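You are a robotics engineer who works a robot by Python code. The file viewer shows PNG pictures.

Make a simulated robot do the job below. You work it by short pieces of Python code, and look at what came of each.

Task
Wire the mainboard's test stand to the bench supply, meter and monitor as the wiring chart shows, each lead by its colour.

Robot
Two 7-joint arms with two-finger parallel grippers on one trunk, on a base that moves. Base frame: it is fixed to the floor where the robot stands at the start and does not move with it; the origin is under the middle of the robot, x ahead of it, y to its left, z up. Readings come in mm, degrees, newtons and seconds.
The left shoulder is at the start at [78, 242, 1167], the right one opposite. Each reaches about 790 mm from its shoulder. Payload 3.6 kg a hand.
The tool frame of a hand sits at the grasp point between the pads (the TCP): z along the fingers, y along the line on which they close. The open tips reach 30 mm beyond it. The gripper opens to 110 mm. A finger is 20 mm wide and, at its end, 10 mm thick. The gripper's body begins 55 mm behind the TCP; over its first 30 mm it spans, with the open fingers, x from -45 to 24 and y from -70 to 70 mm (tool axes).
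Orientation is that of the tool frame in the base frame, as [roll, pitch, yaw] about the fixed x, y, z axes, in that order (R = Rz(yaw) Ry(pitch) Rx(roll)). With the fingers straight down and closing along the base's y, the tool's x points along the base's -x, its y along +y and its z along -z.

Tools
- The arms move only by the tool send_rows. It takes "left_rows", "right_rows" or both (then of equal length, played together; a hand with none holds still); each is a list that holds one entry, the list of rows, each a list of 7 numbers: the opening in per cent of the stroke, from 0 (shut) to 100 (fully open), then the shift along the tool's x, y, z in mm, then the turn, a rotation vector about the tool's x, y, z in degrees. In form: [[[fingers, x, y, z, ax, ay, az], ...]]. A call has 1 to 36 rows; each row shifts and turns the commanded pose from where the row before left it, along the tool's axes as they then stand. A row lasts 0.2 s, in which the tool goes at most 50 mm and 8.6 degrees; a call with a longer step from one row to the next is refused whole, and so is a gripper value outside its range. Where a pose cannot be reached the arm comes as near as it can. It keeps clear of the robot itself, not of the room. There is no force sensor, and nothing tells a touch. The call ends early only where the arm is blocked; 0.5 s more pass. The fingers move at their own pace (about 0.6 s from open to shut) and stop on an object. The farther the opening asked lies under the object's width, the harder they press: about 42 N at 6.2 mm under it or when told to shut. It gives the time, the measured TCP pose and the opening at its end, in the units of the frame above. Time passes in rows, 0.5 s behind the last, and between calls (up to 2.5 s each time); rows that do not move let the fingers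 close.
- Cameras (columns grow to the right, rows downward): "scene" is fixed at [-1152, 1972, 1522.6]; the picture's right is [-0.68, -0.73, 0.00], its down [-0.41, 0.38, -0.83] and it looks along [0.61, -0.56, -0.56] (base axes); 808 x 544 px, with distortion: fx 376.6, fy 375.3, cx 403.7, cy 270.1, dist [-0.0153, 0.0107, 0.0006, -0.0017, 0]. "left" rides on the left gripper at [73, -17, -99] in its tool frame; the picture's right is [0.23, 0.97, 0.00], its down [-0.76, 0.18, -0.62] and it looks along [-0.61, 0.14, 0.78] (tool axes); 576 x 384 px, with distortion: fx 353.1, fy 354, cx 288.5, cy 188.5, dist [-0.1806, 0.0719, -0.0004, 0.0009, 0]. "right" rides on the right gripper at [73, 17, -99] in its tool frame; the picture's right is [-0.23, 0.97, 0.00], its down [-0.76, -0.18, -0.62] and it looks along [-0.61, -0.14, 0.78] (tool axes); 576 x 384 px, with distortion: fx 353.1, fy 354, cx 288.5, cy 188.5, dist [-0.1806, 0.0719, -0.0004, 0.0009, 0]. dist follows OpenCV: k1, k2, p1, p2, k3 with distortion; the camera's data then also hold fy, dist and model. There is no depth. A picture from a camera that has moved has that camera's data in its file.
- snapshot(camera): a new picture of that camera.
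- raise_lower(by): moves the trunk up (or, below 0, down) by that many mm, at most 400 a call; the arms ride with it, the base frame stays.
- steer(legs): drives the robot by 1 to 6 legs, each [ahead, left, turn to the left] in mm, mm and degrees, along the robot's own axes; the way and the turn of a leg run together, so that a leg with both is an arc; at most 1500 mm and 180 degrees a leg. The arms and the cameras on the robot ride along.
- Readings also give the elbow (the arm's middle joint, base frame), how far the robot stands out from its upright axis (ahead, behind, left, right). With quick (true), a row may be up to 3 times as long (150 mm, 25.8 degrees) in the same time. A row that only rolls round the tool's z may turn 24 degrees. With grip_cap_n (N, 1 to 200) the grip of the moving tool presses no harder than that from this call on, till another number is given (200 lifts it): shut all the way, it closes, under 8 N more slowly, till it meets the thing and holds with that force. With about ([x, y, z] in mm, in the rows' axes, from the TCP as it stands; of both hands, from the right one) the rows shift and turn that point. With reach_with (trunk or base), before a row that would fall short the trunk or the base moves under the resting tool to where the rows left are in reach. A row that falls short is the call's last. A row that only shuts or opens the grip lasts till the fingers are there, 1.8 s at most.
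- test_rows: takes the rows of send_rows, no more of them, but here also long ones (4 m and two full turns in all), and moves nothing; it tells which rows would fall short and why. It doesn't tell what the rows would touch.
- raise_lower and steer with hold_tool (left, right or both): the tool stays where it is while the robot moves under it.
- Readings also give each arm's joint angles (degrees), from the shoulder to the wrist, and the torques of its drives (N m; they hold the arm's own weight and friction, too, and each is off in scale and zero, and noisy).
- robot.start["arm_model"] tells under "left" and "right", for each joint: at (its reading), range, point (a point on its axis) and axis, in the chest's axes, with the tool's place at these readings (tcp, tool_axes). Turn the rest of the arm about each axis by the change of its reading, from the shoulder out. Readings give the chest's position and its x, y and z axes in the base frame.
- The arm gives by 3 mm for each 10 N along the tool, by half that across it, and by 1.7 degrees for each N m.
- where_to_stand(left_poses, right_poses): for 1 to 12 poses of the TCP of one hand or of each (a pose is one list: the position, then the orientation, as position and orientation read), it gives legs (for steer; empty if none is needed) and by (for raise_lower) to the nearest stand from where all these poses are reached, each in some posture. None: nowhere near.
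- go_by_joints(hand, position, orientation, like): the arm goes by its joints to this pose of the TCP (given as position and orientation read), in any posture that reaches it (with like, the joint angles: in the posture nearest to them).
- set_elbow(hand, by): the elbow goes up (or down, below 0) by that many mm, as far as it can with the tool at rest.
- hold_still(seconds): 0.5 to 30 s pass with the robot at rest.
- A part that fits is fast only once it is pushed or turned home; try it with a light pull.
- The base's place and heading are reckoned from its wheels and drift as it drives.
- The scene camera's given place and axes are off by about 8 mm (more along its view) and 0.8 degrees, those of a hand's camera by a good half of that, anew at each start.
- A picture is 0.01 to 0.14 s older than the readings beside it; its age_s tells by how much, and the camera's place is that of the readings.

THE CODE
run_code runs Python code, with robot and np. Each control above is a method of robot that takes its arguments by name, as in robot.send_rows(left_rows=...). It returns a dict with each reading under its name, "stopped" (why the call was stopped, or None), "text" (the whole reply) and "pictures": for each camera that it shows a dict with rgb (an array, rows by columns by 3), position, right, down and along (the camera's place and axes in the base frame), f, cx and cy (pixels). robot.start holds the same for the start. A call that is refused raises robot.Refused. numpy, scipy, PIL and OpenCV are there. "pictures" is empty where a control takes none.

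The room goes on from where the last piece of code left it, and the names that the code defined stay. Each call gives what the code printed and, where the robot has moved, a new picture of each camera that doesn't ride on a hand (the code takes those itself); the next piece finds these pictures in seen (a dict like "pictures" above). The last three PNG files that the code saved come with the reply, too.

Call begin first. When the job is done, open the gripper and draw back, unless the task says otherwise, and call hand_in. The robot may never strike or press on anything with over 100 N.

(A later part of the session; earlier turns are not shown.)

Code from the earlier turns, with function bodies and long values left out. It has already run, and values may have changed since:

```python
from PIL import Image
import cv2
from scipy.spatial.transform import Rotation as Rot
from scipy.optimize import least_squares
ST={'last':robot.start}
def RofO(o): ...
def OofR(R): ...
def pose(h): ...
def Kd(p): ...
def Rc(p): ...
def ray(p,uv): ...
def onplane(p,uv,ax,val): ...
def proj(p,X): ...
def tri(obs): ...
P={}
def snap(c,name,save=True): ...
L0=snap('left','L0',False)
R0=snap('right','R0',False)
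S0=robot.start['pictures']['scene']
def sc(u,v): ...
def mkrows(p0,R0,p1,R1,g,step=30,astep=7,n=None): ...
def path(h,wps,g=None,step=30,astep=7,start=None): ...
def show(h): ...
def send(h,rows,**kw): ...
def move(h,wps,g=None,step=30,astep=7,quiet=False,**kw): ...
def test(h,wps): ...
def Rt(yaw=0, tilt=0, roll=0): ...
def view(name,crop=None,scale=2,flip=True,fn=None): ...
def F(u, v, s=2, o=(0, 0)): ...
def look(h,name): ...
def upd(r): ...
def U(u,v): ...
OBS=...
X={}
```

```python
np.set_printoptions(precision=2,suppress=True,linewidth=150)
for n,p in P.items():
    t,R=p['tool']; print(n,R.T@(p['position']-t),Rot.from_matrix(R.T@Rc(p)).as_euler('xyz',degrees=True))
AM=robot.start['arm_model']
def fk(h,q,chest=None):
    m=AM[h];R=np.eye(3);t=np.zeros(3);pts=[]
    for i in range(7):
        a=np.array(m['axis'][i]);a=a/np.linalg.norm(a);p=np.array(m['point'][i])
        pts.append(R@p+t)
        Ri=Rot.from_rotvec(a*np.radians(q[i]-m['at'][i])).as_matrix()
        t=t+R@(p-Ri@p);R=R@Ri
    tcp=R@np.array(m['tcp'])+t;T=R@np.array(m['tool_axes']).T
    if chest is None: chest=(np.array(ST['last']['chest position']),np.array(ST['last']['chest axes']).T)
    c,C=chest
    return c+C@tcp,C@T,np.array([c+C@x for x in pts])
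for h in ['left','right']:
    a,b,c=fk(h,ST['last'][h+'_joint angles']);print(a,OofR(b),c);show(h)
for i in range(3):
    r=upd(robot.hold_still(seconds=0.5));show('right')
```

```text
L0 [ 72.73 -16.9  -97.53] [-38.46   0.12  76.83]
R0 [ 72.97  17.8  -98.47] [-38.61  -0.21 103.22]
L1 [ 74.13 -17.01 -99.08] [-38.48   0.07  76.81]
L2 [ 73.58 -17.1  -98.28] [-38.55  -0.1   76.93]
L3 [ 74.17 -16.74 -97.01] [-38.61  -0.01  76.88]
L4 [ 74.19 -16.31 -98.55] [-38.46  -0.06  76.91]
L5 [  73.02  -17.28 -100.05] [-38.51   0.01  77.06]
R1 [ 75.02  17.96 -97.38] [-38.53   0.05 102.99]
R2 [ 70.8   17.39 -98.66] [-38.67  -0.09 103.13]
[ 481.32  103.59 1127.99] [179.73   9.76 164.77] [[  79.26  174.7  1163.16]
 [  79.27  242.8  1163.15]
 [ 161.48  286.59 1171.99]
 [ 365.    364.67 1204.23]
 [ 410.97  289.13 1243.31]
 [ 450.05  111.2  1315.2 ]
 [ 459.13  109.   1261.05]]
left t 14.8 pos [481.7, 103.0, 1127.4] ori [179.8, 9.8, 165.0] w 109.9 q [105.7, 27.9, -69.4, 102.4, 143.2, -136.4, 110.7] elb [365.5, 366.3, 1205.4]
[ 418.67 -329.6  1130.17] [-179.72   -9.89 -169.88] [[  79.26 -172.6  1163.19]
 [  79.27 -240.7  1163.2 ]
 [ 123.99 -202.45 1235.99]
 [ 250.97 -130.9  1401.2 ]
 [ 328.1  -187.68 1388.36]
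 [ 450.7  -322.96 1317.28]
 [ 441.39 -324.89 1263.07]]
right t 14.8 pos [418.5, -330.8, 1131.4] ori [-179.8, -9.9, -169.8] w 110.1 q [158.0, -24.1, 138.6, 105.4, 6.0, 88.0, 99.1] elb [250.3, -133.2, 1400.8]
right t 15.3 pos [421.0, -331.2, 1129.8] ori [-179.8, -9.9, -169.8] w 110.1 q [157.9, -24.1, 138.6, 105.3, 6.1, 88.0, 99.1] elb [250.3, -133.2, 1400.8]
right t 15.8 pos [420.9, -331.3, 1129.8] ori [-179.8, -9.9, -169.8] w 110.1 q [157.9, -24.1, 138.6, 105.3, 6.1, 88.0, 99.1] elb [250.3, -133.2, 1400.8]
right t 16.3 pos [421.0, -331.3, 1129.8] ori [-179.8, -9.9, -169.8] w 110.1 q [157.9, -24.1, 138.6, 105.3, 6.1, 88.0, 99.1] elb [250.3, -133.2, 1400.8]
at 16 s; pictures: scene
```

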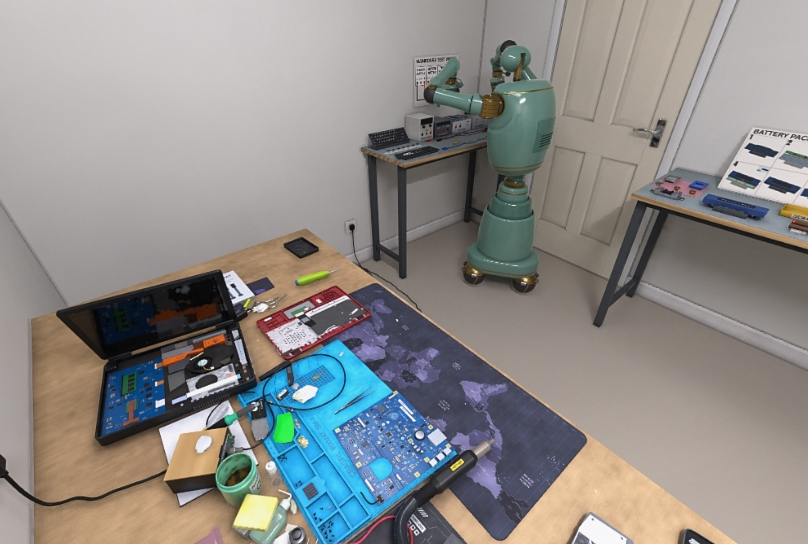

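```python
import time;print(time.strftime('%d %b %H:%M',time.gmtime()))
def ik(h,p,R,q0,chest=None,w=0.02):
    rg=np.array(AM[h]['range']);mid=rg.mean(1);half=(rg[:,1]-rg[:,0])/2
    def f(q):
        a,b,c=fk(h,q,chest)
        return np.r_[a-p,np.degrees(Rot.from_matrix(b.T@R).as_rotvec())*3,w*50*((q-mid)/half)**3]
    s=least_squares(f,np.clip(q0,rg[:,0]+1,rg[:,1]-1),bounds=(rg[:,0],rg[:,1]),max_nfev=60)
    return s.x,np.linalg.norm(s.fun[:6]),np.min(np.minimum(s.x-rg[:,0],rg[:,1]-s.x))
def iks(h,p,R,chest=None,n=8):
    rg=np.array(AM[h]['range']);rs=np.random.RandomState(0);out=[]
    for i in range(n):
        q,e,m=ik(h,np.array(p,float),R,rs.uniform(rg[:,0]*.7,rg[:,1]*.7),chest)
        if e<1 and not any(np.abs(q-o[0]).max()<15 for o in out): out.append((q,m))
    return sorted(out,key=lambda o:-o[1])
C=np.array(ST['last']['chest axes']).T;c=np.array(ST['last']['chest position'])
for dz in [0,120]:
  ch=(c+[0,0,dz],C)
  for h,p,R in [('left',[600,25,880],Rt(90,20)),('left',[630,110,925],Rt(0,20)),('left',[630,-134,925],Rt(0,20)),('right',[570,-450,880],Rt(-90,20)),('right',[610,-430,925],Rt(0,20)),('right',[630,-42,925],Rt(0,20)),('right',[600,25,880],Rt(90,20))]:
    print(dz,h,p)
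    for q,m in iks(h,p,R,ch)[:3]: print('    ',q.round(),round(m),fk(h,q,ch)[2][3].round())
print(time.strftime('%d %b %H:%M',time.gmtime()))
```

```text
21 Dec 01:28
0 left [600, 25, 880]
     [  84.  -20.  -68.   19.   84. -120.  168.] 3 [ 357.  113. 1099.]
     [  79.  -23.  -34.   19.  145.  124. -102.] 0 [ 351.  106. 1089.]
0 left [630, 110, 925]
     [  70.   14.  -51.   77.   77. -117.   82.] 37 [ 356.  294. 1025.]
     [ 106.   19. -112.   77. -118.   73. -138.] 34 [ 383.  319. 1186.]
     [  58.   -2.  -22.   77.   56. -130.   70.] 21 [329. 218. 975.]
0 left [630, -134, 925]
0 right [570, -450, 880]
     [ 100.   49. -111.   71. -130.   94.  -91.] 34 [ 306. -457. 1153.]
     [  80.   50.  -78.   71.   97. -111.  148.] 24 [ 293. -460. 1096.]
     [  57.    1.   28.   71.    7. -129.  101.] 24 [ 325. -259.  969.]
0 right [610, -430, 925]
     [ 70.  55. -54.  77.  93. -93.  44.] 67 [ 261. -482. 1079.]
     [  58.   46.  -29.   77.   86. -107.   44.] 57 [ 266. -455. 1031.]
     [  58.    5.   30.   77.   38. -132.   17.] 28 [ 328. -284.  978.]
0 right [630, -42, 925]
     [ 105.    9. -111.   69. -117.   75. -136.] 32 [ 392. -261. 1181.]
     [  75.    6.  -60.   69.   77. -112.   86.] 29 [ 371. -250. 1048.]
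     [ 58. -15. -17.  69. 131. 126. 157.] 8 [ 322. -149.  988.]
0 right [600, 25, 880]
     [  89.    3.  -93.   50. -103.   79.  111.] 26 [ 387. -231. 1107.]
     [ 79.   2. -68.  50. 103. -93. -19.] 25 [ 376. -223. 1063.]
     [  69.   -5.  -43.   50.   85. -108.  -18.] 18 [ 357. -195. 1026.]
120 left [600, 25, 880]
120 left [630, 110, 925]
     [ 61.  12. -55.  66.  61. -94.  70.] 35 [ 333.  283. 1103.]
     [  92.   15. -114.   66. -123.   62. -134.] 33 [ 384.  296. 1230.]
     [  50.   -2.  -24.   66.   39. -103.   55.] 21 [ 300.  219. 1062.]
120 left [630, -134, 925]
120 right [570, -450, 880]
     [  57.   36.  -47.   55.   67. -103.  133.] 39 [ 287. -406. 1117.]
     [  83.   40. -109.   55. -127.   78.  -87.] 37 [ 322. -422. 1203.]
     [  48.    9.   16.   55.   12. -108.  106.] 32 [ 294. -297. 1062.]
120 right [610, -430, 925]
     [ 55.  46. -45.  67.  79. -79.  33.] 65 [ 258. -452. 1136.]
     [ 49.  40. -28.  67.  72. -87.  30.] 63 [ 256. -431. 1107.]
     [  45.   16.   13.   67.   44. -104.   14.] 39 [ 275. -335. 1058.]
120 right [630, -42, 925]
     [ 72.   5. -75.  57.  69. -86.  78.] 28 [ 360. -243. 1144.]
     [  90.    4. -113.   57. -123.   64. -134.] 27 [ 387. -237. 1221.]
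     [ 65.   2. -59.  57.  59. -92.  73.] 25 [ 344. -229. 1116.]
120 right [600, 25, 880]
     [  76.  -10.  -91.   19. -101.   71.   94.] 13 [ 357. -156. 1164.]
     [ 72. -11. -64.  19.  93. -77. -46.] 12 [ 352. -154. 1155.]
     [ 76. -21.  79.   4.  94.  74.  79.] 2 [ 357. -154. 1167.]
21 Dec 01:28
at 16 s; pictures: none, as the robot has not moved
```

```python
upd(robot.set_elbow(hand='right',by=-30));show('right')
move('right',[([490,-200,1100],Rt(10,15))])
for i in range(2):
    upd(robot.set_elbow(hand='right',by=-80));show('right')
```

```text
! right hand out of reach, approached as far as the arm can: row 1
right t 16.8 pos [421.0, -331.3, 1129.8] ori [-179.8, -9.9, -169.8] w 110.1 q [157.9, -24.1, 138.6, 105.3, 6.1, 88.0, 99.1] elb [250.3, -133.2, 1400.8]
  ! right hand out of reach, approached as far as the arm can: row 2 (row 2: joint 2, 3 at its end (1 is at the shoulder); short by 14.0 mm and 2.0 degrees)
right t 17.7 pos [437.5, -300.6, 1122.8] ori [179.8, -3.7, -169.8] w 110.1 q [162.2, -23.6, 146.4, 107.3, 11.4, 80.1, 106.7] elb [237.6, -129.5, 1412.4]
  ! right hand out of reach, approached as far as the arm can: row 1
right t 18.1 pos [437.2, -300.5, 1122.9] ori [179.8, -3.7, -169.8] w 110.1 q [162.2, -23.6, 146.4, 107.3, 11.4, 80.1, 106.6] elb [235.2, -134.7, 1413.5]
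  ! right hand out of reach, approached as far as the arm can: row 1
right t 18.6 pos [437.2, -300.5, 1123.0] ori [179.8, -3.7, -169.8] w 110.1 q [162.2, -23.6, 146.4, 107.3, 11.4, 80.2, 106.6] elb [235.2, -134.7, 1413.5]
at 19 s; pictures: scene
```

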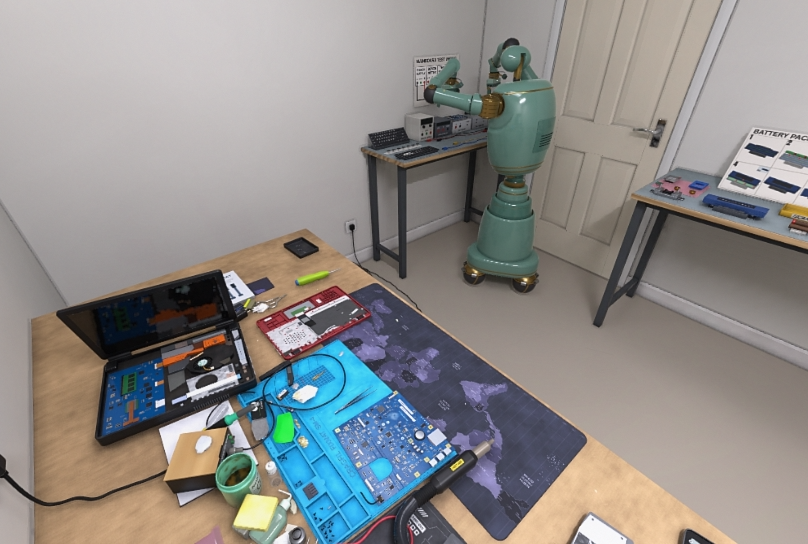

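```python
upd(robot.raise_lower(by=100))
r=upd(robot.steer(legs=[[0,180,0]]));print(r['text'])
p,R=pose('right')
tgt=np.array([480,-130,1200.]);Rg=Rt(5,15)
sols=iks('right',tgt,Rg,n=14)
q0=np.array(ST['last']['right_joint angles'])
for q,m in sols:
    tr=np.array([fk('right',q0+(q-q0)*s)[0] for s in np.linspace(0,1,21)])
    print(q.round(),round(m),fk('right',q)[2][3].round(),tr.min(0).round(),tr.max(0).round())
```

```text
time: 22.2
left_position: [483.5, 280.4, 1228.3]
left_orientation: [179.6, 9.7, 164.8]
left_grip_width: 109.9
left_joint angles: [120.8, 28.0, -96.4, 95.1, 139.2, -106.6, 85.3]
left_joint torques: [12.11, 0.54, 6.77, -1.16, -0.19, -0.19, -0.06]
left_elbow: [313.8, 542.2, 1385.7]
right_position: [437.5, -123.0, 1222.5]
right_orientation: [179.8, -3.6, -169.6]
right_grip_width: 110.1
right_joint angles: [152.7, -23.6, 143.6, 100.5, 12.1, 84.1, 105.8]
right_joint torques: [13.38, 2.27, -4.71, -5.56, -0.02, 0.02, 0.07]
right_elbow: [226.0, 47.9, 1497.1]
trunk travel left (down, up): [-378.0, 386.0]
robot x, y, heading: [-1.2, 180.3, -0.1]
stands out: [520.0, 270.0, 426.0, 373.0]
chest position: [32.2, 179.4, 1264.8]
chest axes: [[0.9962, -0.0011, -0.0874], [0.0012, 1.0, 0.0015], [0.0874, -0.0016, 0.9962]]
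[ 110.   61.  -86.  107.  129. -113.   78.] 35 [ 222. -321. 1310.] [ -86. -546. 1200.] [ 504.   41. 1807.]
[ -31.  129.   41.  107.  -93.   80. -166.] 6 [ 192. -294. 1419.] [-115. -389. 1075.] [ 480. -122. 1595.]
[ 126.   60. -107.  107. -114.  101. -171.] 1 [ 210. -318. 1348.] [-121. -386. 1200.] [ 480.   98. 1598.]
[  88.   57.  -58.  107. -145.  132.  172.] 0 [ 241. -311. 1256.] [  -8. -365. 1200.] [ 480.  -12. 1598.]
at 22 s; pictures: scene
```

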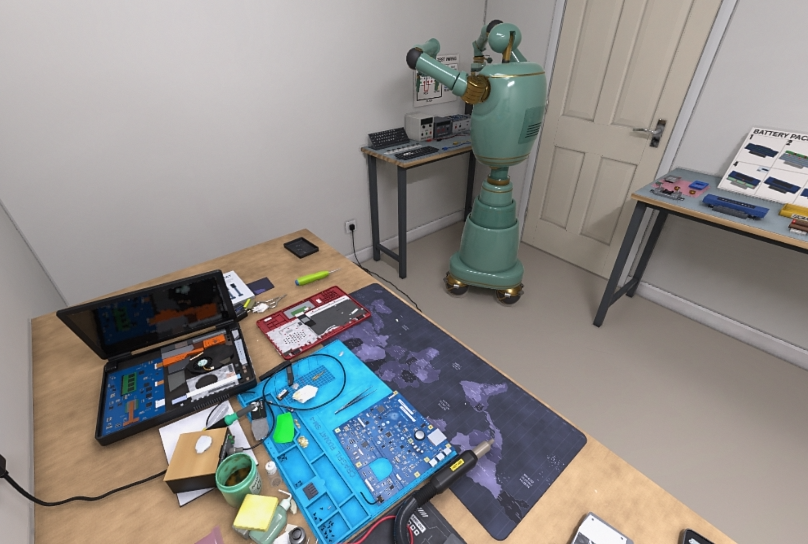

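```python
try:
    r=upd(robot.go_by_joints(hand='right',position=[480,-130,1200],orientation=[float(x) for x in OofR(Rg)],like=[110,61,-86,107,129,-113,78]));show('right')
except robot.Refused as e: print('refused',e)
```

```text
refused it found no way there; nothing moved
at 22 s; pictures: scene
```

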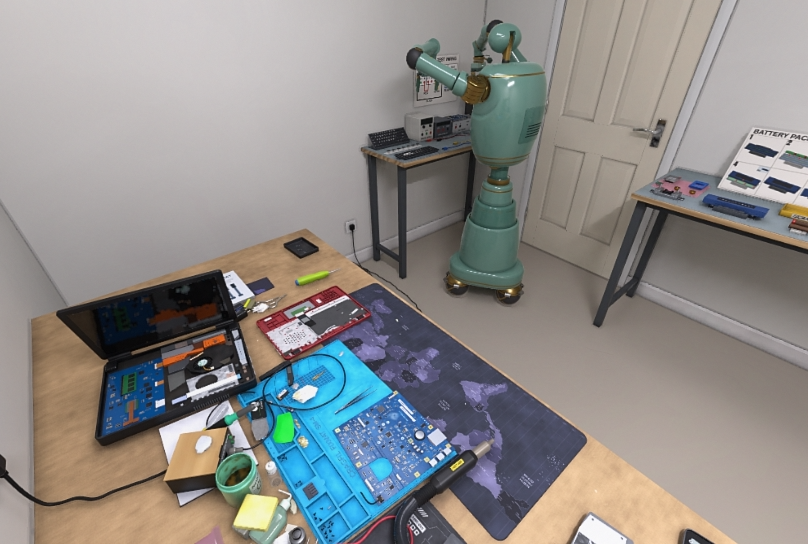

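```python
print('other table leg',onplane(S0,(597,325),2,0),'door foot',onplane(S0,(560,262),2,0),'bench legs',onplane(S0,(403,277),2,0),onplane(S0,(377,260),2,0))
q0=np.array(ST['last']['right_joint angles'])
ST_Q=[q0,[115,-5,100,105,20,84,80],[70,10,40,110,40,70,60],[45,15,0,115,60,20,60],[50,25,-20,115,85,-50,60],[80,45,-55,110,115,-105,70],[110,61,-86,107,129,-113,78]]
for a,b in zip(ST_Q[:-1],ST_Q[1:]):
    a=np.array(a,float);b=np.array(b,float)
    for s in [.33,.66,1]:
        p,R,pts=fk('right',a+(b-a)*s);print(p.round(),R[:,2],'elb',pts[3].round(),'wr',pts[5].round())
    print()
```

```text
other table leg [-707.52  -14.15    0.  ] door foot [-207.04 -503.04    0.  ] bench legs [449.49 497.76   0.  ] [747.81 489.56   0.  ]
[ 400. -213. 1177.] [-0.18 -0.   -0.98] elb [ 279.    9. 1466.] wr [ 434. -213. 1364.]
[ 337. -296. 1146.] [-0.31 -0.03 -0.95] elb [ 319.  -27. 1421.] wr [ 395. -290. 1327.]
[ 256. -365. 1143.] [-0.46 -0.09 -0.88] elb [ 347.  -64. 1365.] wr [ 344. -348. 1311.]

[ 183. -431. 1204.] [-0.63 -0.31 -0.71] elb [ 362.  -91. 1296.] wr [ 303. -371. 1339.]
[ 154. -454. 1304.] [-0.76 -0.53 -0.38] elb [ 358. -114. 1225.] wr [ 299. -354. 1376.]
[ 194. -426. 1410.] [-0.74 -0.66  0.09] elb [ 336. -135. 1155.] wr [ 335. -301. 1392.]

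[ 271. -371. 1487.] [-0.51 -0.66  0.55] elb [ 319. -138. 1119.] wr [ 369. -246. 1383.]
[ 371. -274. 1516.] [-0.15 -0.47  0.87] elb [ 296. -141. 1084.] wr [ 399. -184. 1351.]
[ 466. -143. 1479.] [ 0.26 -0.13  0.96] elb [ 267. -143. 1051.] wr [ 417. -119. 1297.]

[ 505.  -47. 1463.] [0.45 0.27 0.85] elb [ 270. -157. 1060.] wr [ 420.  -98. 1301.]
[ 524.   39. 1409.] [0.54 0.61 0.57] elb [ 272. -171. 1069.] wr [ 421.  -78. 1300.]
[ 522.   98. 1325.] [0.53 0.83 0.16] elb [ 273. -185. 1079.] wr [ 422.  -60. 1294.]

[ 510.  120. 1271.] [ 0.44  0.86 -0.25] elb [ 289. -213. 1126.] wr [ 426.  -44. 1318.]
[ 502.   90. 1217.] [ 0.38  0.69 -0.61] elb [ 293. -240. 1172.] wr [ 430.  -41. 1333.]
[ 497.   19. 1180.] [ 0.33  0.38 -0.87] elb [ 285. -266. 1217.] wr [ 435.  -54. 1344.]

[ 496.  -26. 1185.] [ 0.32  0.24 -0.92] elb [ 271. -286. 1255.] wr [ 436.  -71. 1359.]
[ 491.  -76. 1194.] [ 0.3   0.12 -0.95] elb [ 249. -304. 1287.] wr [ 434.  -99. 1374.]
[ 480. -130. 1204.] [ 0.27  0.03 -0.96] elb [ 221. -321. 1310.] wr [ 429. -135. 1387.]
at 22 s; pictures: none, as the robot has not moved
```

```python
ST_Q=[q0,[115,-12,90,100,0,75,80],[70,0,25,105,10,50,60],[45,15,0,115,50,5,60],[50,25,-20,115,85,-50,60],[80,45,-55,110,115,-105,70],[100,55,-75,107,125,-113,75]]
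allp=np.array([fk('right',np.array(a)+(np.array(b)-np.array(a))*s)[0] for a,b in zip(ST_Q[:-1],ST_Q[1:]) for s in np.linspace(0,1,8)])
print(allp.min(0),allp.max(0))
def goq(h,q):
    p,R,_=fk(h,q)
    try:
        r=upd(robot.go_by_joints(hand=h,position=[float(x) for x in p],orientation=[float(x) for x in OofR(R)],like=[float(x) for x in q]));show(h);return True
    except robot.Refused as e: print('refused',e);return False
if allp[:,1].min()>-380:
    for q in ST_Q[1:]:
        if not goq('right',q) or ST['last']['stopped']: break
        if np.abs(np.array(ST['last']['right_joint angles'])-q).max()>30: print('other posture');break
```

```text
[ 208.83 -426.15 1179.64] [ 531.94  119.74 1546.89]
at 22 s; pictures: none, as the robot has not moved
```

```python
r=upd(robot.steer(legs=[[0,120,0]]));print(r['robot x, y, heading'])
for q in ST_Q[1:]:
    if not goq('right',q) or ST['last']['stopped']: break
    if np.abs(np.array(ST['last']['right_joint angles'])-q).max()>30: print('other posture');break
```

```text
[0.4, 301.5, -0.5]
right t 25.6 pos [254.2, -281.8, 1274.0] ori [-143.2, -43.2, 167.8] w 110.1 q [111.6, -11.8, 87.4, 100.1, 3.6, 76.0, 76.8] elb [344.6, 92.9, 1360.2]
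right t 28.9 pos [302.3, -166.0, 1546.9] ori [-33.3, -35.6, 88.6] w 110.1 q [150.1, -19.2, 132.1, 105.1, -135.7, 125.9, 103.2] elb [235.7, 139.2, 1505.9]
other posture
at 29 s; pictures: scene
```

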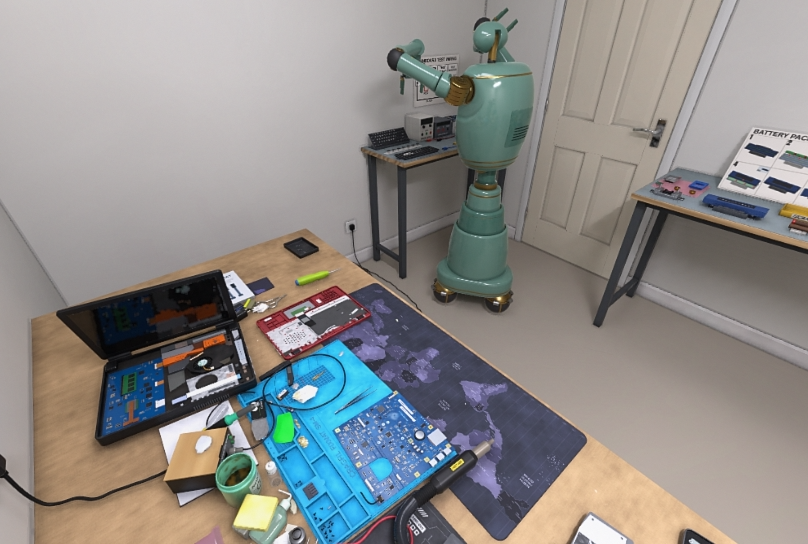

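```python
print(ST['last']['text'])
print(fk('right',ST['last']['right_joint angles'])[2])
upd(robot.set_elbow(hand='right',by=-150));show('right')
upd(robot.set_elbow(hand='right',by=-150));show('right')
```

```text
time: 28.9
left_position: [482.9, 402.0, 1228.4]
left_orientation: [179.7, 9.8, 164.8]
left_grip_width: 109.9
left_joint angles: [119.8, 28.0, -96.5, 95.3, 138.2, -106.0, 85.1]
left_joint torques: [11.71, 0.92, 6.98, -0.66, -0.22, 0.01, -0.07]
left_elbow: [313.1, 661.5, 1385.9]
right_position: [302.3, -166.0, 1546.9]
right_orientation: [-33.3, -35.6, 88.6]
right_grip_width: 110.1
right_joint angles: [150.1, -19.2, 132.1, 105.1, -135.7, 125.9, 103.2]
right_joint torques: [11.96, -0.42, -5.16, -5.03, -0.57, -0.29, 0.08]
right_elbow: [235.7, 139.2, 1505.9]
trunk travel left (down, up): [-384.0, 379.0]
robot x, y, heading: [0.4, 301.3, -0.5]
stands out: [520.0, 270.0, 428.0, 509.0]
chest position: [29.7, 299.9, 1271.8]
chest axes: [[0.9965, -0.0017, -0.0832], [0.0017, 1.0, 0.0], [0.0832, -0.0001, 0.9965]]
[[  48.75  126.37 1270.39]
 [  48.64   58.27 1270.39]
 [  98.97   88.98 1343.08]
 [ 236.36  140.11 1507.53]
 [ 305.13   73.73 1493.32]
 [ 408.02  -75.78 1419.53]
 [ 377.12 -101.78 1456.93]]
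  ! right hand out of reach, approached as far as the arm can: row 1
right t 29.6 pos [304.6, -164.3, 1547.2] ori [-33.2, -35.6, 88.4] w 110.1 q [146.7, -21.8, 127.7, 105.1, -128.8, 119.5, 107.0] elb [247.8, 151.5, 1495.9]
  ! right hand out of reach, approached as far as the arm can: row 1
right t 30.1 pos [304.6, -164.5, 1547.4] ori [-33.2, -35.6, 88.4] w 110.1 q [145.1, -23.0, 125.4, 105.1, -125.6, 116.3, 108.6] elb [252.3, 158.1, 1490.1]
at 30 s; pictures: scene
```

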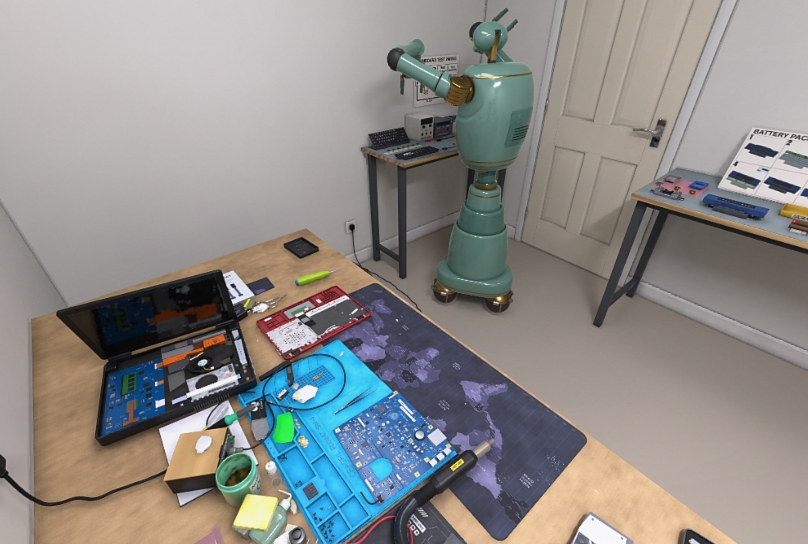

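```python
p,R=pose('right')
move('right',[(p+[-20,-130,-20],None)])
for i in range(3):
    upd(robot.set_elbow(hand='right',by=-150));show('right')
```

```text
right t 32.0 pos [281.9, -292.2, 1527.5] ori [-33.3, -35.7, 88.5] w 110.1 q [141.3, -2.8, 119.6, 95.3, -131.0, 111.5, 120.4] elb [275.5, 47.5, 1486.1]
right t 33.5 pos [280.9, -293.8, 1528.0] ori [-33.4, -35.7, 88.6] w 110.1 q [107.0, -8.7, 80.1, 95.1, -76.4, 64.3, 130.5] elb [351.9, 78.4, 1337.9]
right t 35.1 pos [281.4, -294.4, 1527.7] ori [-33.2, -35.8, 88.4] w 110.1 q [76.4, 8.0, 43.7, 95.1, -2.9, 43.7, 89.1] elb [346.5, -5.3, 1191.9]
  ! right hand out of reach, approached as far as the arm can: row 1
right t 36.5 pos [283.2, -294.5, 1527.5] ori [-33.2, -35.8, 88.4] w 110.1 q [62.1, 28.5, 23.5, 95.1, 38.1, 60.8, 52.2] elb [287.8, -101.0, 1148.1]
at 36 s; pictures: scene
```

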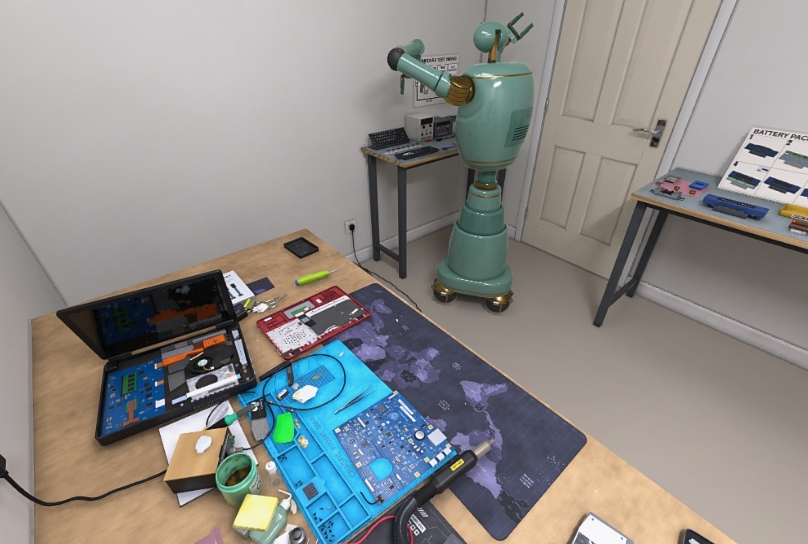

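```python
for q in [[50,25,0,105,55,-10,55],[50,30,-20,110,85,-55,60],[75,45,-50,108,112,-105,68]]:
    print(fk('right',q)[0])
    if not goq('right',q) or ST['last']['stopped']: break
    if np.abs(np.array(ST['last']['right_joint angles'])-q).max()>35: print('other posture');break
```

```text
[ 558.69  -20.11 1469.93]
right t 39.7 pos [558.1, -19.6, 1469.6] ori [37.7, 14.5, 88.0] w 110.1 q [78.4, 62.7, -58.9, 105.3, 101.2, 43.7, 16.1] elb [212.5, -210.4, 1240.3]
other posture
at 40 s; pictures: scene
```

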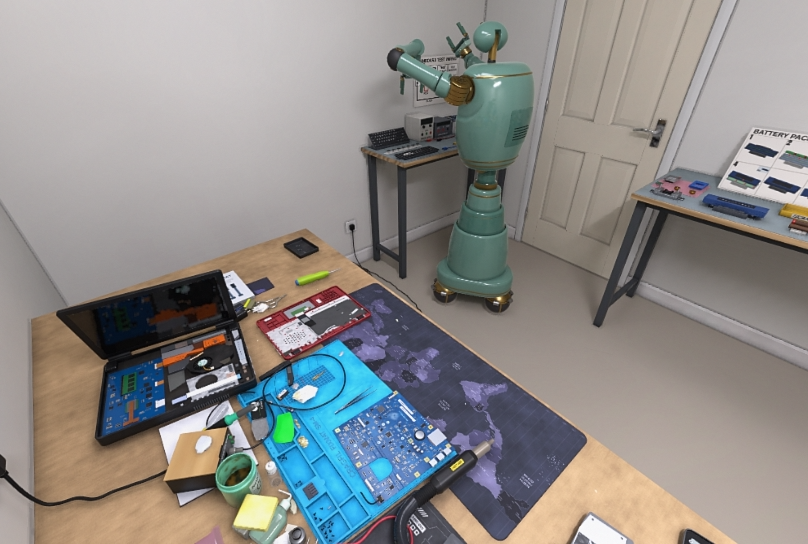

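```python
for q in [[75,55,-55,100,100,-60,45],[90,50,-70,100,115,-105,68]]:
    print(fk('right',q)[0])
    if not goq('right',q) or ST['last']['stopped']: break
    if np.abs(np.array(ST['last']['right_joint angles'])-q).max()>45: print('other posture');break
```

```text
[ 588.94   77.75 1214.64]
right t 42.2 pos [587.8, 78.0, 1213.8] ori [139.4, 47.2, 172.2] w 110.1 q [75.4, 55.4, -55.7, 100.6, 99.5, -59.4, 45.5] elb [241.6, -183.4, 1221.0]
[ 533.73   58.78 1167.04]
right t 43.9 pos [533.3, 59.3, 1166.6] ori [174.7, 20.7, -167.5] w 110.1 q [90.1, 50.1, -70.2, 100.2, 115.1, -104.8, 67.9] elb [271.3, -159.8, 1264.6]
at 44 s; pictures: scene
```

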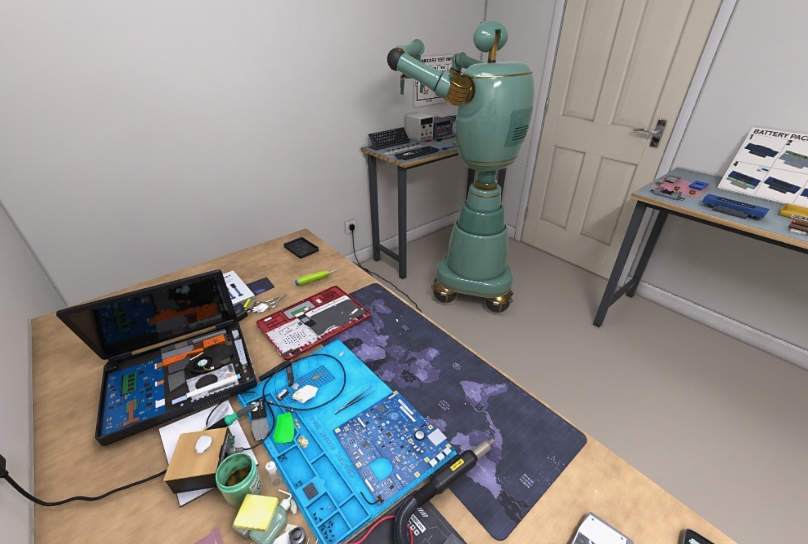

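```python
r=upd(robot.steer(legs=[[0,-170,0]]));print(r['robot x, y, heading'])
upd(robot.raise_lower(by=-50));show('right');show('left')
print(ST['last']['chest position'])
MOUNT={}
for h,n in [('left','L0'),('right','R0')]:
    p=P[n];t,R=p['tool']
    sy=-1 if h=='left' else 1
    MOUNT[h]=(np.array([73.,17*sy,-99]),Rot.from_euler('xyz',[-38.55,0,90+13.1*sy],degrees=True).as_matrix())
def still(s=1.0): return upd(robot.hold_still(seconds=s))
def shot(h,name,save=False,wait=1.0):
    if wait: still(wait)
    p=snap(h,name,False)
    if save: view(name)
    return p
CAL=[([520,-20,1020],Rt(10,15)),([540,20,960],Rt(10,30)),([550,-60,950],Rt(50,25)),([520,-130,990],Rt(70,25)),([550,-130,950],Rt(10,25)),([550,-100,950],Rt(-30,25)),([520,-60,1000],Rt(-50,25)),([550,-230,950],Rt(10,30)),([540,-290,970],Rt(45,25)),([540,-340,960],Rt(0,25)),([500,-200,1040],Rt(10,15,15)),([500,-100,1040],Rt(10,20,-20))]
test('right',CAL)
```

```text
[3.1, 131.2, -0.1]
right t 47.4 pos [531.1, -110.8, 1118.4] ori [174.6, 20.9, -167.5] w 110.1 q [94.7, 52.4, -73.3, 103.6, 115.9, -102.8, 68.9] elb [272.0, -341.6, 1220.9]
left t 47.4 pos [480.6, 231.0, 1180.0] ori [179.8, 9.9, 164.8] w 109.9 q [126.0, 28.6, -101.2, 98.5, 139.0, -101.0, 83.9] elb [314.6, 496.3, 1354.9]
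[40.0, 130.7, 1220.9]
every row is in reach
at 47 s; pictures: scene
```

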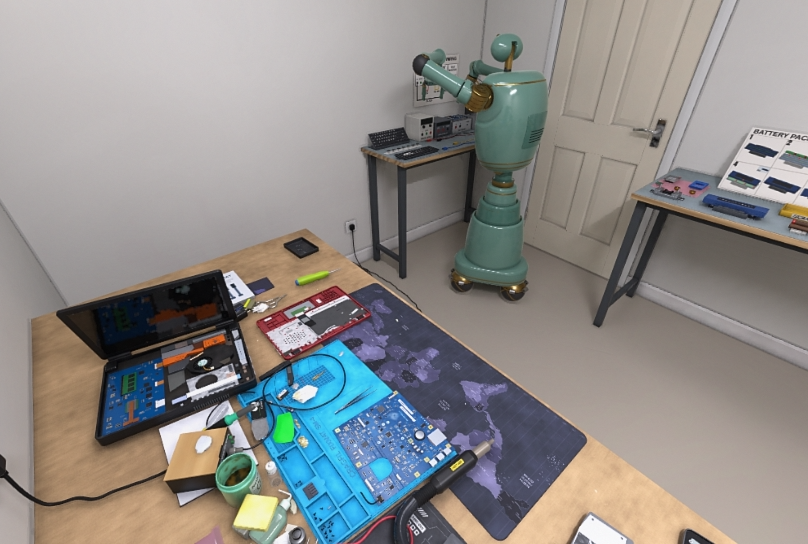

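```python
move('left',[([480,340,1130],Rt(-15,15))])
for i,w in enumerate(CAL):
    r=move('right',[w])
    if r['stopped']: break
    shot('right','C%d'%i)
def sheet(names,fn,cols=3,scale=1):
    ims=[np.array(Image.fromarray(P[n]['rgb'][::-1,::-1]).resize((int(576*scale),int(384*scale)),Image.LANCZOS)) for n in names]
    while len(ims)%cols: ims.append(ims[0]*0)
    Image.fromarray(np.vstack([np.hstack(ims[i:i+cols]) for i in range(0,len(ims),cols)])).save(fn+'.png')
sheet(['C%d'%i for i in range(6)],'a');sheet(['C%d'%i for i in range(6,12)],'b')
```

```text
left t 48.7 pos [478.4, 341.6, 1126.9] ori [-179.8, 14.8, 164.8] w 109.9 q [119.7, 50.3, -101.5, 112.5, 124.2, -95.7, 75.5] elb [265.5, 593.6, 1301.6]
right t 50.7 pos [522.2, -22.1, 1018.9] ori [-179.7, 15.2, -170.0] w 110.1 q [89.4, 37.6, -83.5, 103.0, 104.0, -102.0, 86.8] elb [322.8, -277.6, 1191.4]
right t 52.7 pos [537.5, 22.9, 958.0] ori [179.7, 30.0, -170.1] w 110.1 q [78.5, 33.2, -84.7, 104.9, 73.7, -89.6, 91.2] elb [323.2, -256.6, 1136.2]
right t 55.4 pos [550.8, -60.3, 950.5] ori [179.7, 24.9, -130.0] w 110.1 q [76.4, 45.9, -78.8, 94.7, 97.8, -73.8, 17.7] elb [284.2, -313.8, 1143.8]
right t 57.5 pos [521.1, -128.3, 992.6] ori [-179.9, 25.0, -110.2] w 110.1 q [77.7, 56.7, -73.8, 96.2, 117.3, -83.1, -10.4] elb [245.4, -357.6, 1162.6]
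right t 60.7 pos [550.0, -131.0, 947.5] ori [179.7, 24.8, -170.1] w 110.1 q [77.2, 53.0, -81.9, 102.1, 82.4, -77.9, 65.0] elb [259.3, -340.7, 1155.6]
right t 63.4 pos [549.2, -99.2, 952.4] ori [179.9, 25.3, 149.6] w 110.1 q [81.3, 40.3, -86.5, 99.7, 84.3, -103.6, 124.1] elb [307.4, -290.8, 1152.7]
right t 65.3 pos [520.8, -59.0, 998.0] ori [-179.7, 25.4, 129.8] w 110.1 q [91.6, 32.6, -92.2, 101.2, 104.4, -121.8, 160.0] elb [339.2, -254.8, 1195.7]
right t 68.5 pos [550.6, -229.8, 949.6] ori [179.5, 29.7, -169.9] w 110.1 q [72.0, 65.5, -77.0, 99.7, 82.5, -64.6, 46.1] elb [202.8, -382.1, 1159.7]
right t 71.2 pos [537.5, -291.9, 972.0] ori [-179.7, 25.4, -134.8] w 110.1 q [74.8, 68.2, -74.1, 83.3, 117.4, -74.2, -14.1] elb [196.3, -387.4, 1174.8]
right t 73.9 pos [540.0, -339.2, 960.1] ori [179.7, 24.8, 179.7] w 110.1 q [74.8, 71.2, -77.5, 89.0, 93.4, -68.2, 39.4] elb [181.0, -397.3, 1177.8]
right t 76.6 pos [497.8, -198.7, 1039.7] ori [164.5, 14.5, -174.0] w 110.1 q [86.3, 68.1, -77.3, 102.4, 119.9, -87.8, 50.6] elb [205.7, -392.2, 1200.3]
right t 79.3 pos [504.0, -102.5, 1040.8] ori [-158.6, 19.3, -163.1] w 110.1 q [96.9, 45.2, -92.6, 115.2, 99.6, -115.5, 94.6] elb [299.1, -311.9, 1220.3]
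at 80 s; pictures: scene, a.png, b.png
```

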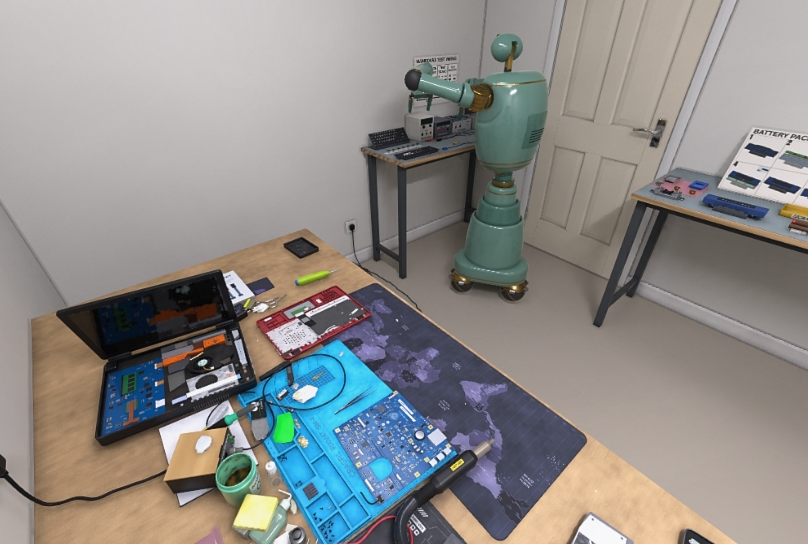

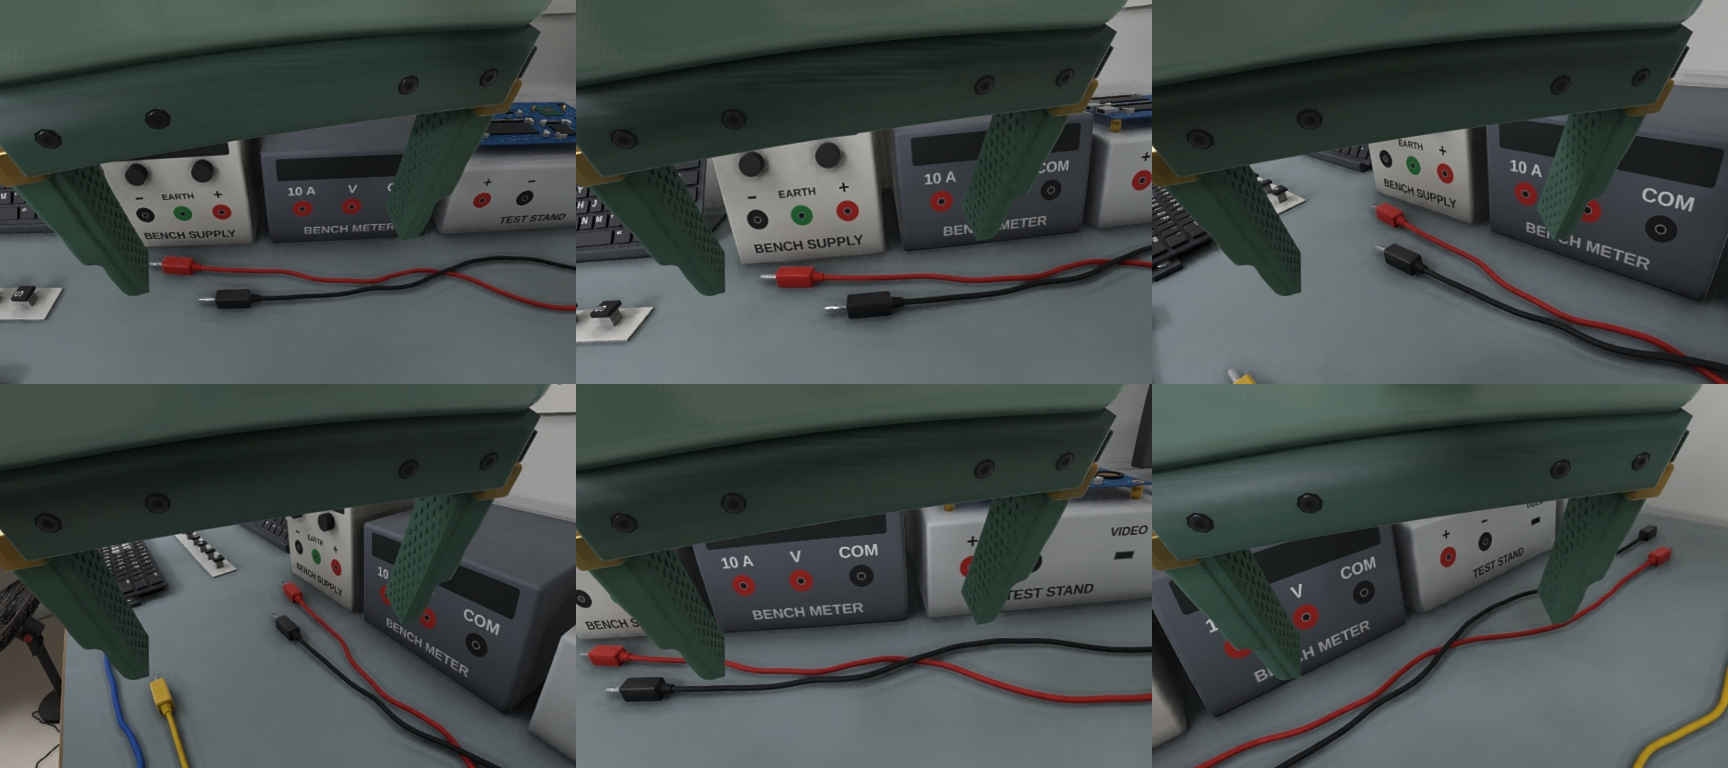

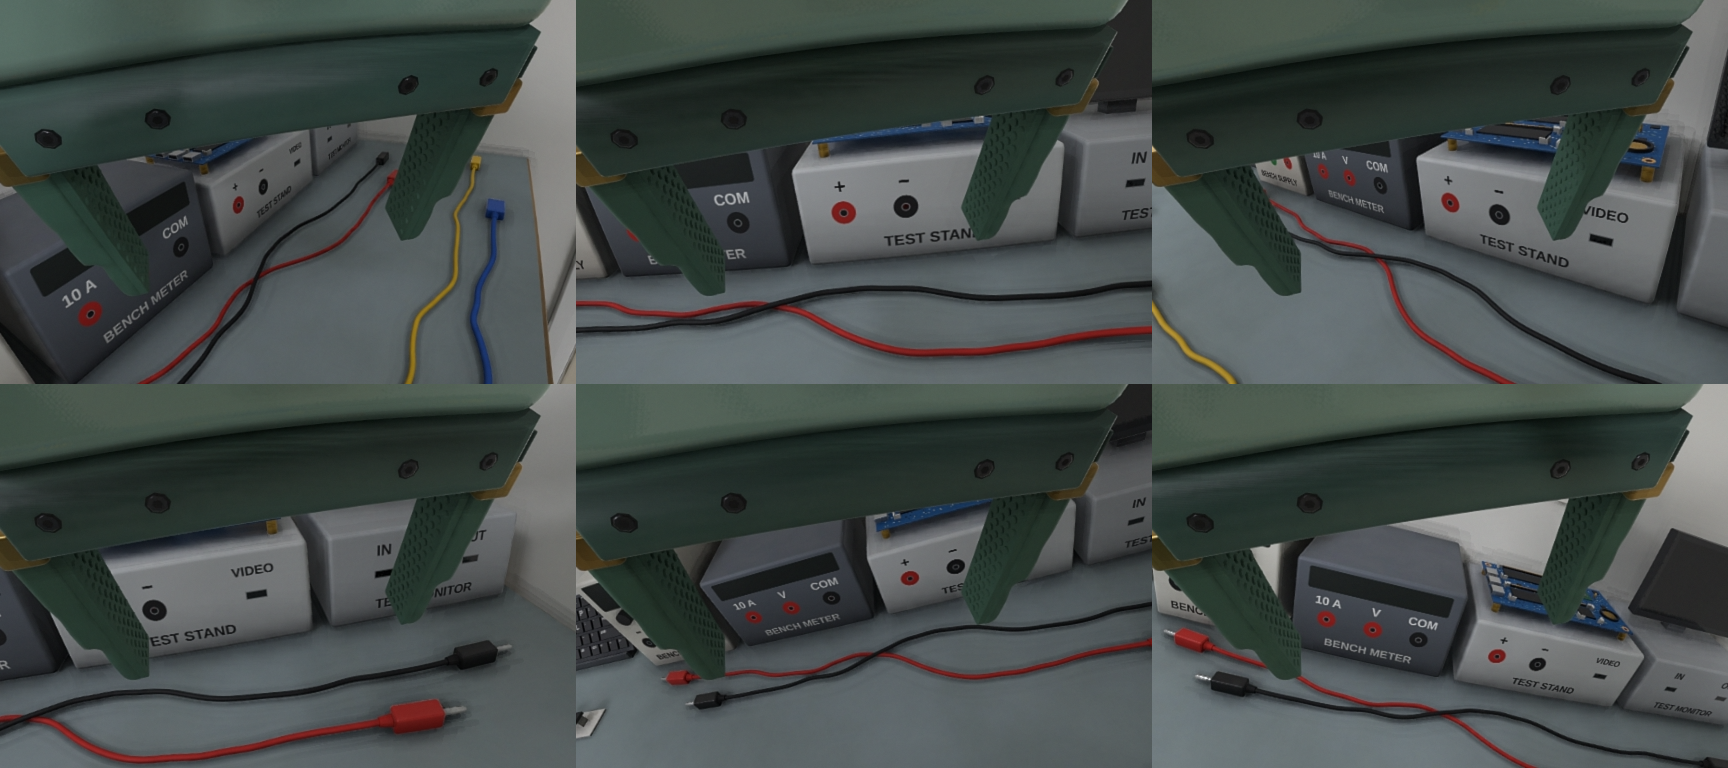

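```python
from scipy import ndimage as ndi
import pickle
PANYAW=-3.0
def axes(yaw): 
    a=np.radians(yaw);return np.array([np.cos(a),np.sin(a),0]),np.array([-np.sin(a),np.cos(a),0]),np.array([0,0,1.])
def warp(p,c,eu,ev,hu,hv,res):
    us=np.arange(-hu,hu+1e-6,res);vs=np.arange(-hv,hv+1e-6,res)
    G=np.array(c)+us[None,:,None]*eu+vs[:,None,None]*ev
    uv=proj(p,G.reshape(-1,3)).reshape(len(vs),len(us),2).astype(np.float32)
    return cv2.remap(p['rgb'],uv[...,0],uv[...,1],cv2.INTER_CUBIC)
def patch(p,c,h=16,res=.25):
    n,l,u=axes(PANYAW);return warp(p,c,-l,-u,h,h,res)
SK=['s-','sE','s+','mA','mV','mC','t+','t-','tV','IN']
rows=[]
for i in range(12):
    rows.append(np.hstack([patch(P['C%d'%i],X[k]) for k in SK]))
Image.fromarray(np.vstack(rows)).save('a.png')
```

```text
at 80 s; pictures: a.png
```

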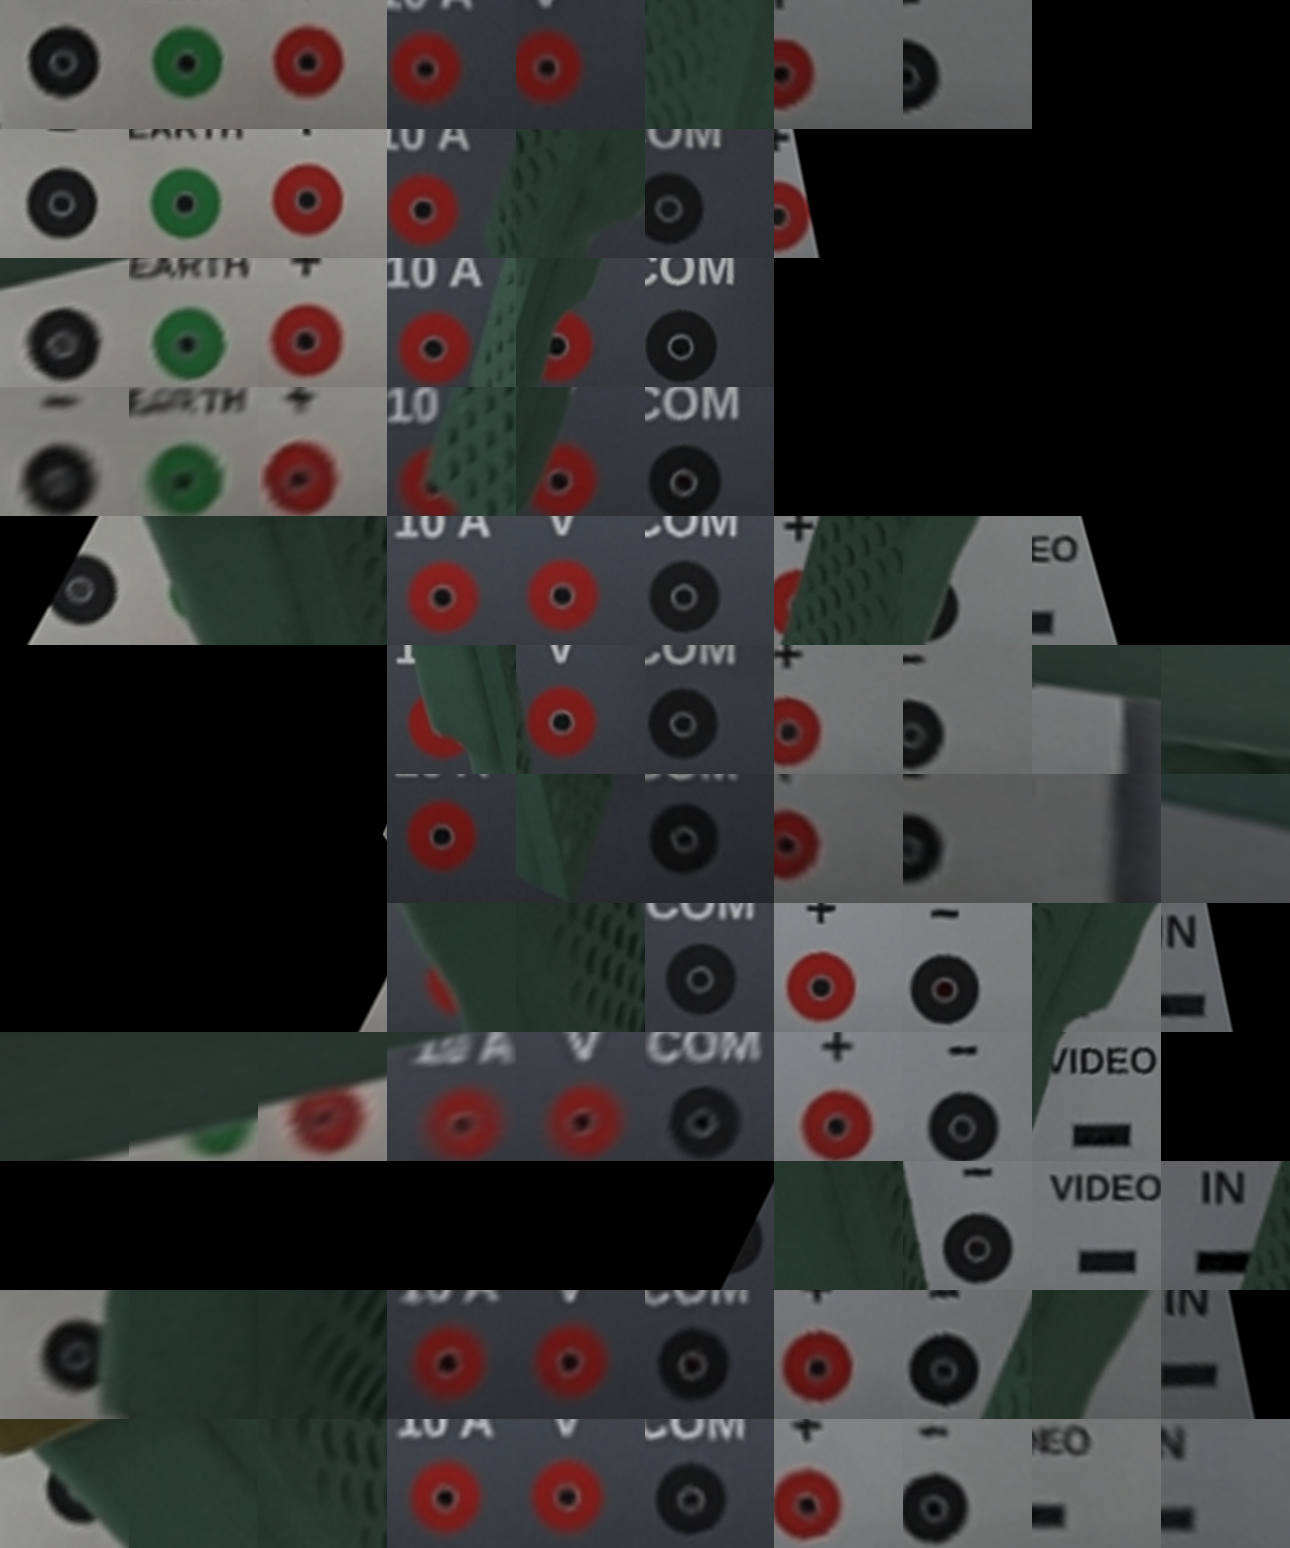

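```python
def detect(p,k,c=None,search=18,dbg=False):
    c=X[k] if c is None else c
    n,l,u=axes(PANYAW);res=.25;h=search+13
    if (c-p['position'])@p['along']<40: return None
    d=c-p['position']
    if abs(d@p['right']/(d@p['along']))>1.1: return None
    im=warp(p,c,-l,-u,h,h,res).astype(float);N=im.shape[0];m=(N-1)/2
    g=np.sqrt(im+1)
    if k in('tV','IN','OUT'):
        gr=ndi.gaussian_filter(im.mean(2),1.5)
        inn=ndi.uniform_filter(gr,(16,52));out=(ndi.uniform_filter(gr,(40,76))*40*76-ndi.uniform_filter(gr,(24,62))*24*62)/(40*76-24*62)
        sc_=(out-inn)/(out+10);w=int(search/res)
        sub=sc_[int(m)-w:int(m)+w+1,int(m)-w:int(m)+w+1];iy,ix=np.unravel_index(sub.argmax(),sub.shape);cy,cx=iy+m-w,ix+m-w
        if sub.max()<.4: return None
        y0,x0=int(cy)-22,int(cx)-42;s=gr[y0:y0+45,x0:x0+85]
        bg=np.median(np.r_[s[0],s[-1]]);fg=s[18:27,25:60].mean()
        if min(s[0].min(),s[-1].min(),s[:,0].min(),s[:,-1].min())<.75*bg: return None
        w_=np.clip(((bg-s)/(bg-fg)-.3)/.4,0,1);cy,cx=ndi.center_of_mass(w_);cy+=y0;cx+=x0;q=(w_.sum(1).max()*res,w_.sum(0).max()*res)
    else:
        gy=np.stack([ndi.gaussian_filter(g[...,i],2,order=(1,0)) for i in range(3)],-1);gx=np.stack([ndi.gaussian_filter(g[...,i],2,order=(0,1)) for i in range(3)],-1)
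        yy,xx=np.mgrid[-44:45,-44:45];rr=np.hypot(xx,yy)+1e-6;ring=np.exp(-(rr-35.5)**2/8)
        S=sum((cv2.filter2D(gx[...,i],-1,ring*xx/rr)+cv2.filter2D(gy[...,i],-1,ring*yy/rr))**2 for i in range(3))
        w=int(search/res);sub=S[int(m)-w:int(m)+w+1,int(m)-w:int(m)+w+1];iy,ix=np.unravel_index(sub.argmax(),sub.shape);cy,cx=iy+m-w,ix+m-w
        gm=np.sqrt((gx**2+gy**2).sum(-1))
        for it in range(2):
            th=np.linspace(0,2*np.pi,72,endpoint=False);rs=np.arange(27,45,.25)
            v=ndi.map_coordinates(gm,[cy+np.sin(th)[:,None]*rs,cx+np.cos(th)[:,None]*rs],order=1)
            ww=np.clip(v-.6*v.max(1,keepdims=True),0,None);r=(ww*rs).sum(1)/(ww.sum(1)+1e-9)
            A=np.c_[np.ones(72),np.cos(th),np.sin(th),np.cos(2*th),np.sin(2*th)]
            s=least_squares(lambda z:np.r_[A@z-r,z[3:]*1.],[35.5,0,0,0,0],loss='cauchy',f_scale=.7);z=s.x
            cx+=z[1];cy+=z[2]
        good=(np.abs(A@z-r)<1.5).mean();q=(z[0]*res,good)
        if good<.85 or not 8<z[0]*res<9.8: return None
    W=c-l*(cx-m)*res-u*(cy-m)*res
    uv=proj(p,W)[0]
    if not(12<uv[0]<564 and 10<uv[1]<374): return None
    return uv,q,W
D={}
for i in range(12):
    n='C%d'%i
    for k in SK:
        d=detect(P[n],k)
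        if d: D[n,k]=d[0]
    print(n,[k for k in SK if (n,k) in D])
for k in SK:
    o=[(P[n],uv) for (n,kk),uv in D.items() if kk==k]
    if len(o)>1: print(k,*tri(o))
```

```text
C0 ['s-', 'sE', 's+', 'mA', 'mV', 't+', 't-']
C1 ['s-', 'sE', 's+', 'mA', 'mC']
C2 ['s-', 'sE', 's+', 'mA', 'mC']
C3 ['s-', 'sE', 's+', 'mC']
code24:19: RuntimeWarning: divide by zero encountered in divide
  w_=np.clip(((bg-s)/(bg-fg)-.3)/.4,0,1);cy,cx=ndi.center_of_mass(w_);cy+=y0;cx+=x0;q=(w_.sum(1).max()*res,w_.sum(0).max()*res)
code24:19: RuntimeWarning: invalid value encountered in divide
  w_=np.clip(((bg-s)/(bg-fg)-.3)/.4,0,1);cy,cx=ndi.center_of_mass(w_);cy+=y0;cx+=x0;q=(w_.sum(1).max()*res,w_.sum(0).max()*res)
C4 ['mA', 'mV', 'mC']
C5 ['mV', 'mC', 't+', 't-']
C6 ['mA', 'mC', 't+', 't-']
C7 ['mC', 't+', 't-', 'IN']
C8 ['mA', 'mV', 'mC', 't+', 't-', 'tV']
C9 ['t-', 'tV']
C10 ['mA', 'mV', 'mC', 't+', 't-', 'IN']
C11 ['mA', 'mV', 'mC', 't+', 't-', 'tV', 'IN']
s- [678.04 111.48 892.63] [3.14 1.44 1.44 3.09]
sE [676.83  74.72 892.36] [3.05 1.44 1.35 3.1 ]
s+ [675.45  37.89 892.21] [2.86 1.4  1.27 2.97]
mA [674.18 -37.97 892.21] [2.55 1.97 2.9  0.28 4.78 3.16 0.45 1.85]
mV [673.14 -83.14 891.28] [2.6  0.92 1.68 2.57 0.63 1.68]
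mC [ 669.95 -128.35  891.78] [2.65 2.28 3.47 1.04 0.8  3.72 1.99 2.59 0.61 1.33]
t+ [ 667.9  -210.22  891.31] [2.67 0.45 2.56 1.16 2.4  0.18 1.49]
t- [ 667.52 -256.81  890.08] [2.36 0.44 2.51 1.77 2.53 3.34 1.02 1.64]
tV [ 662.57 -334.96  889.35] [1.98 2.76 0.92]
IN [ 654.38 -429.65  892.75] [1.26 1.06 1.48]
at 80 s; pictures: none, as the robot has not moved
```

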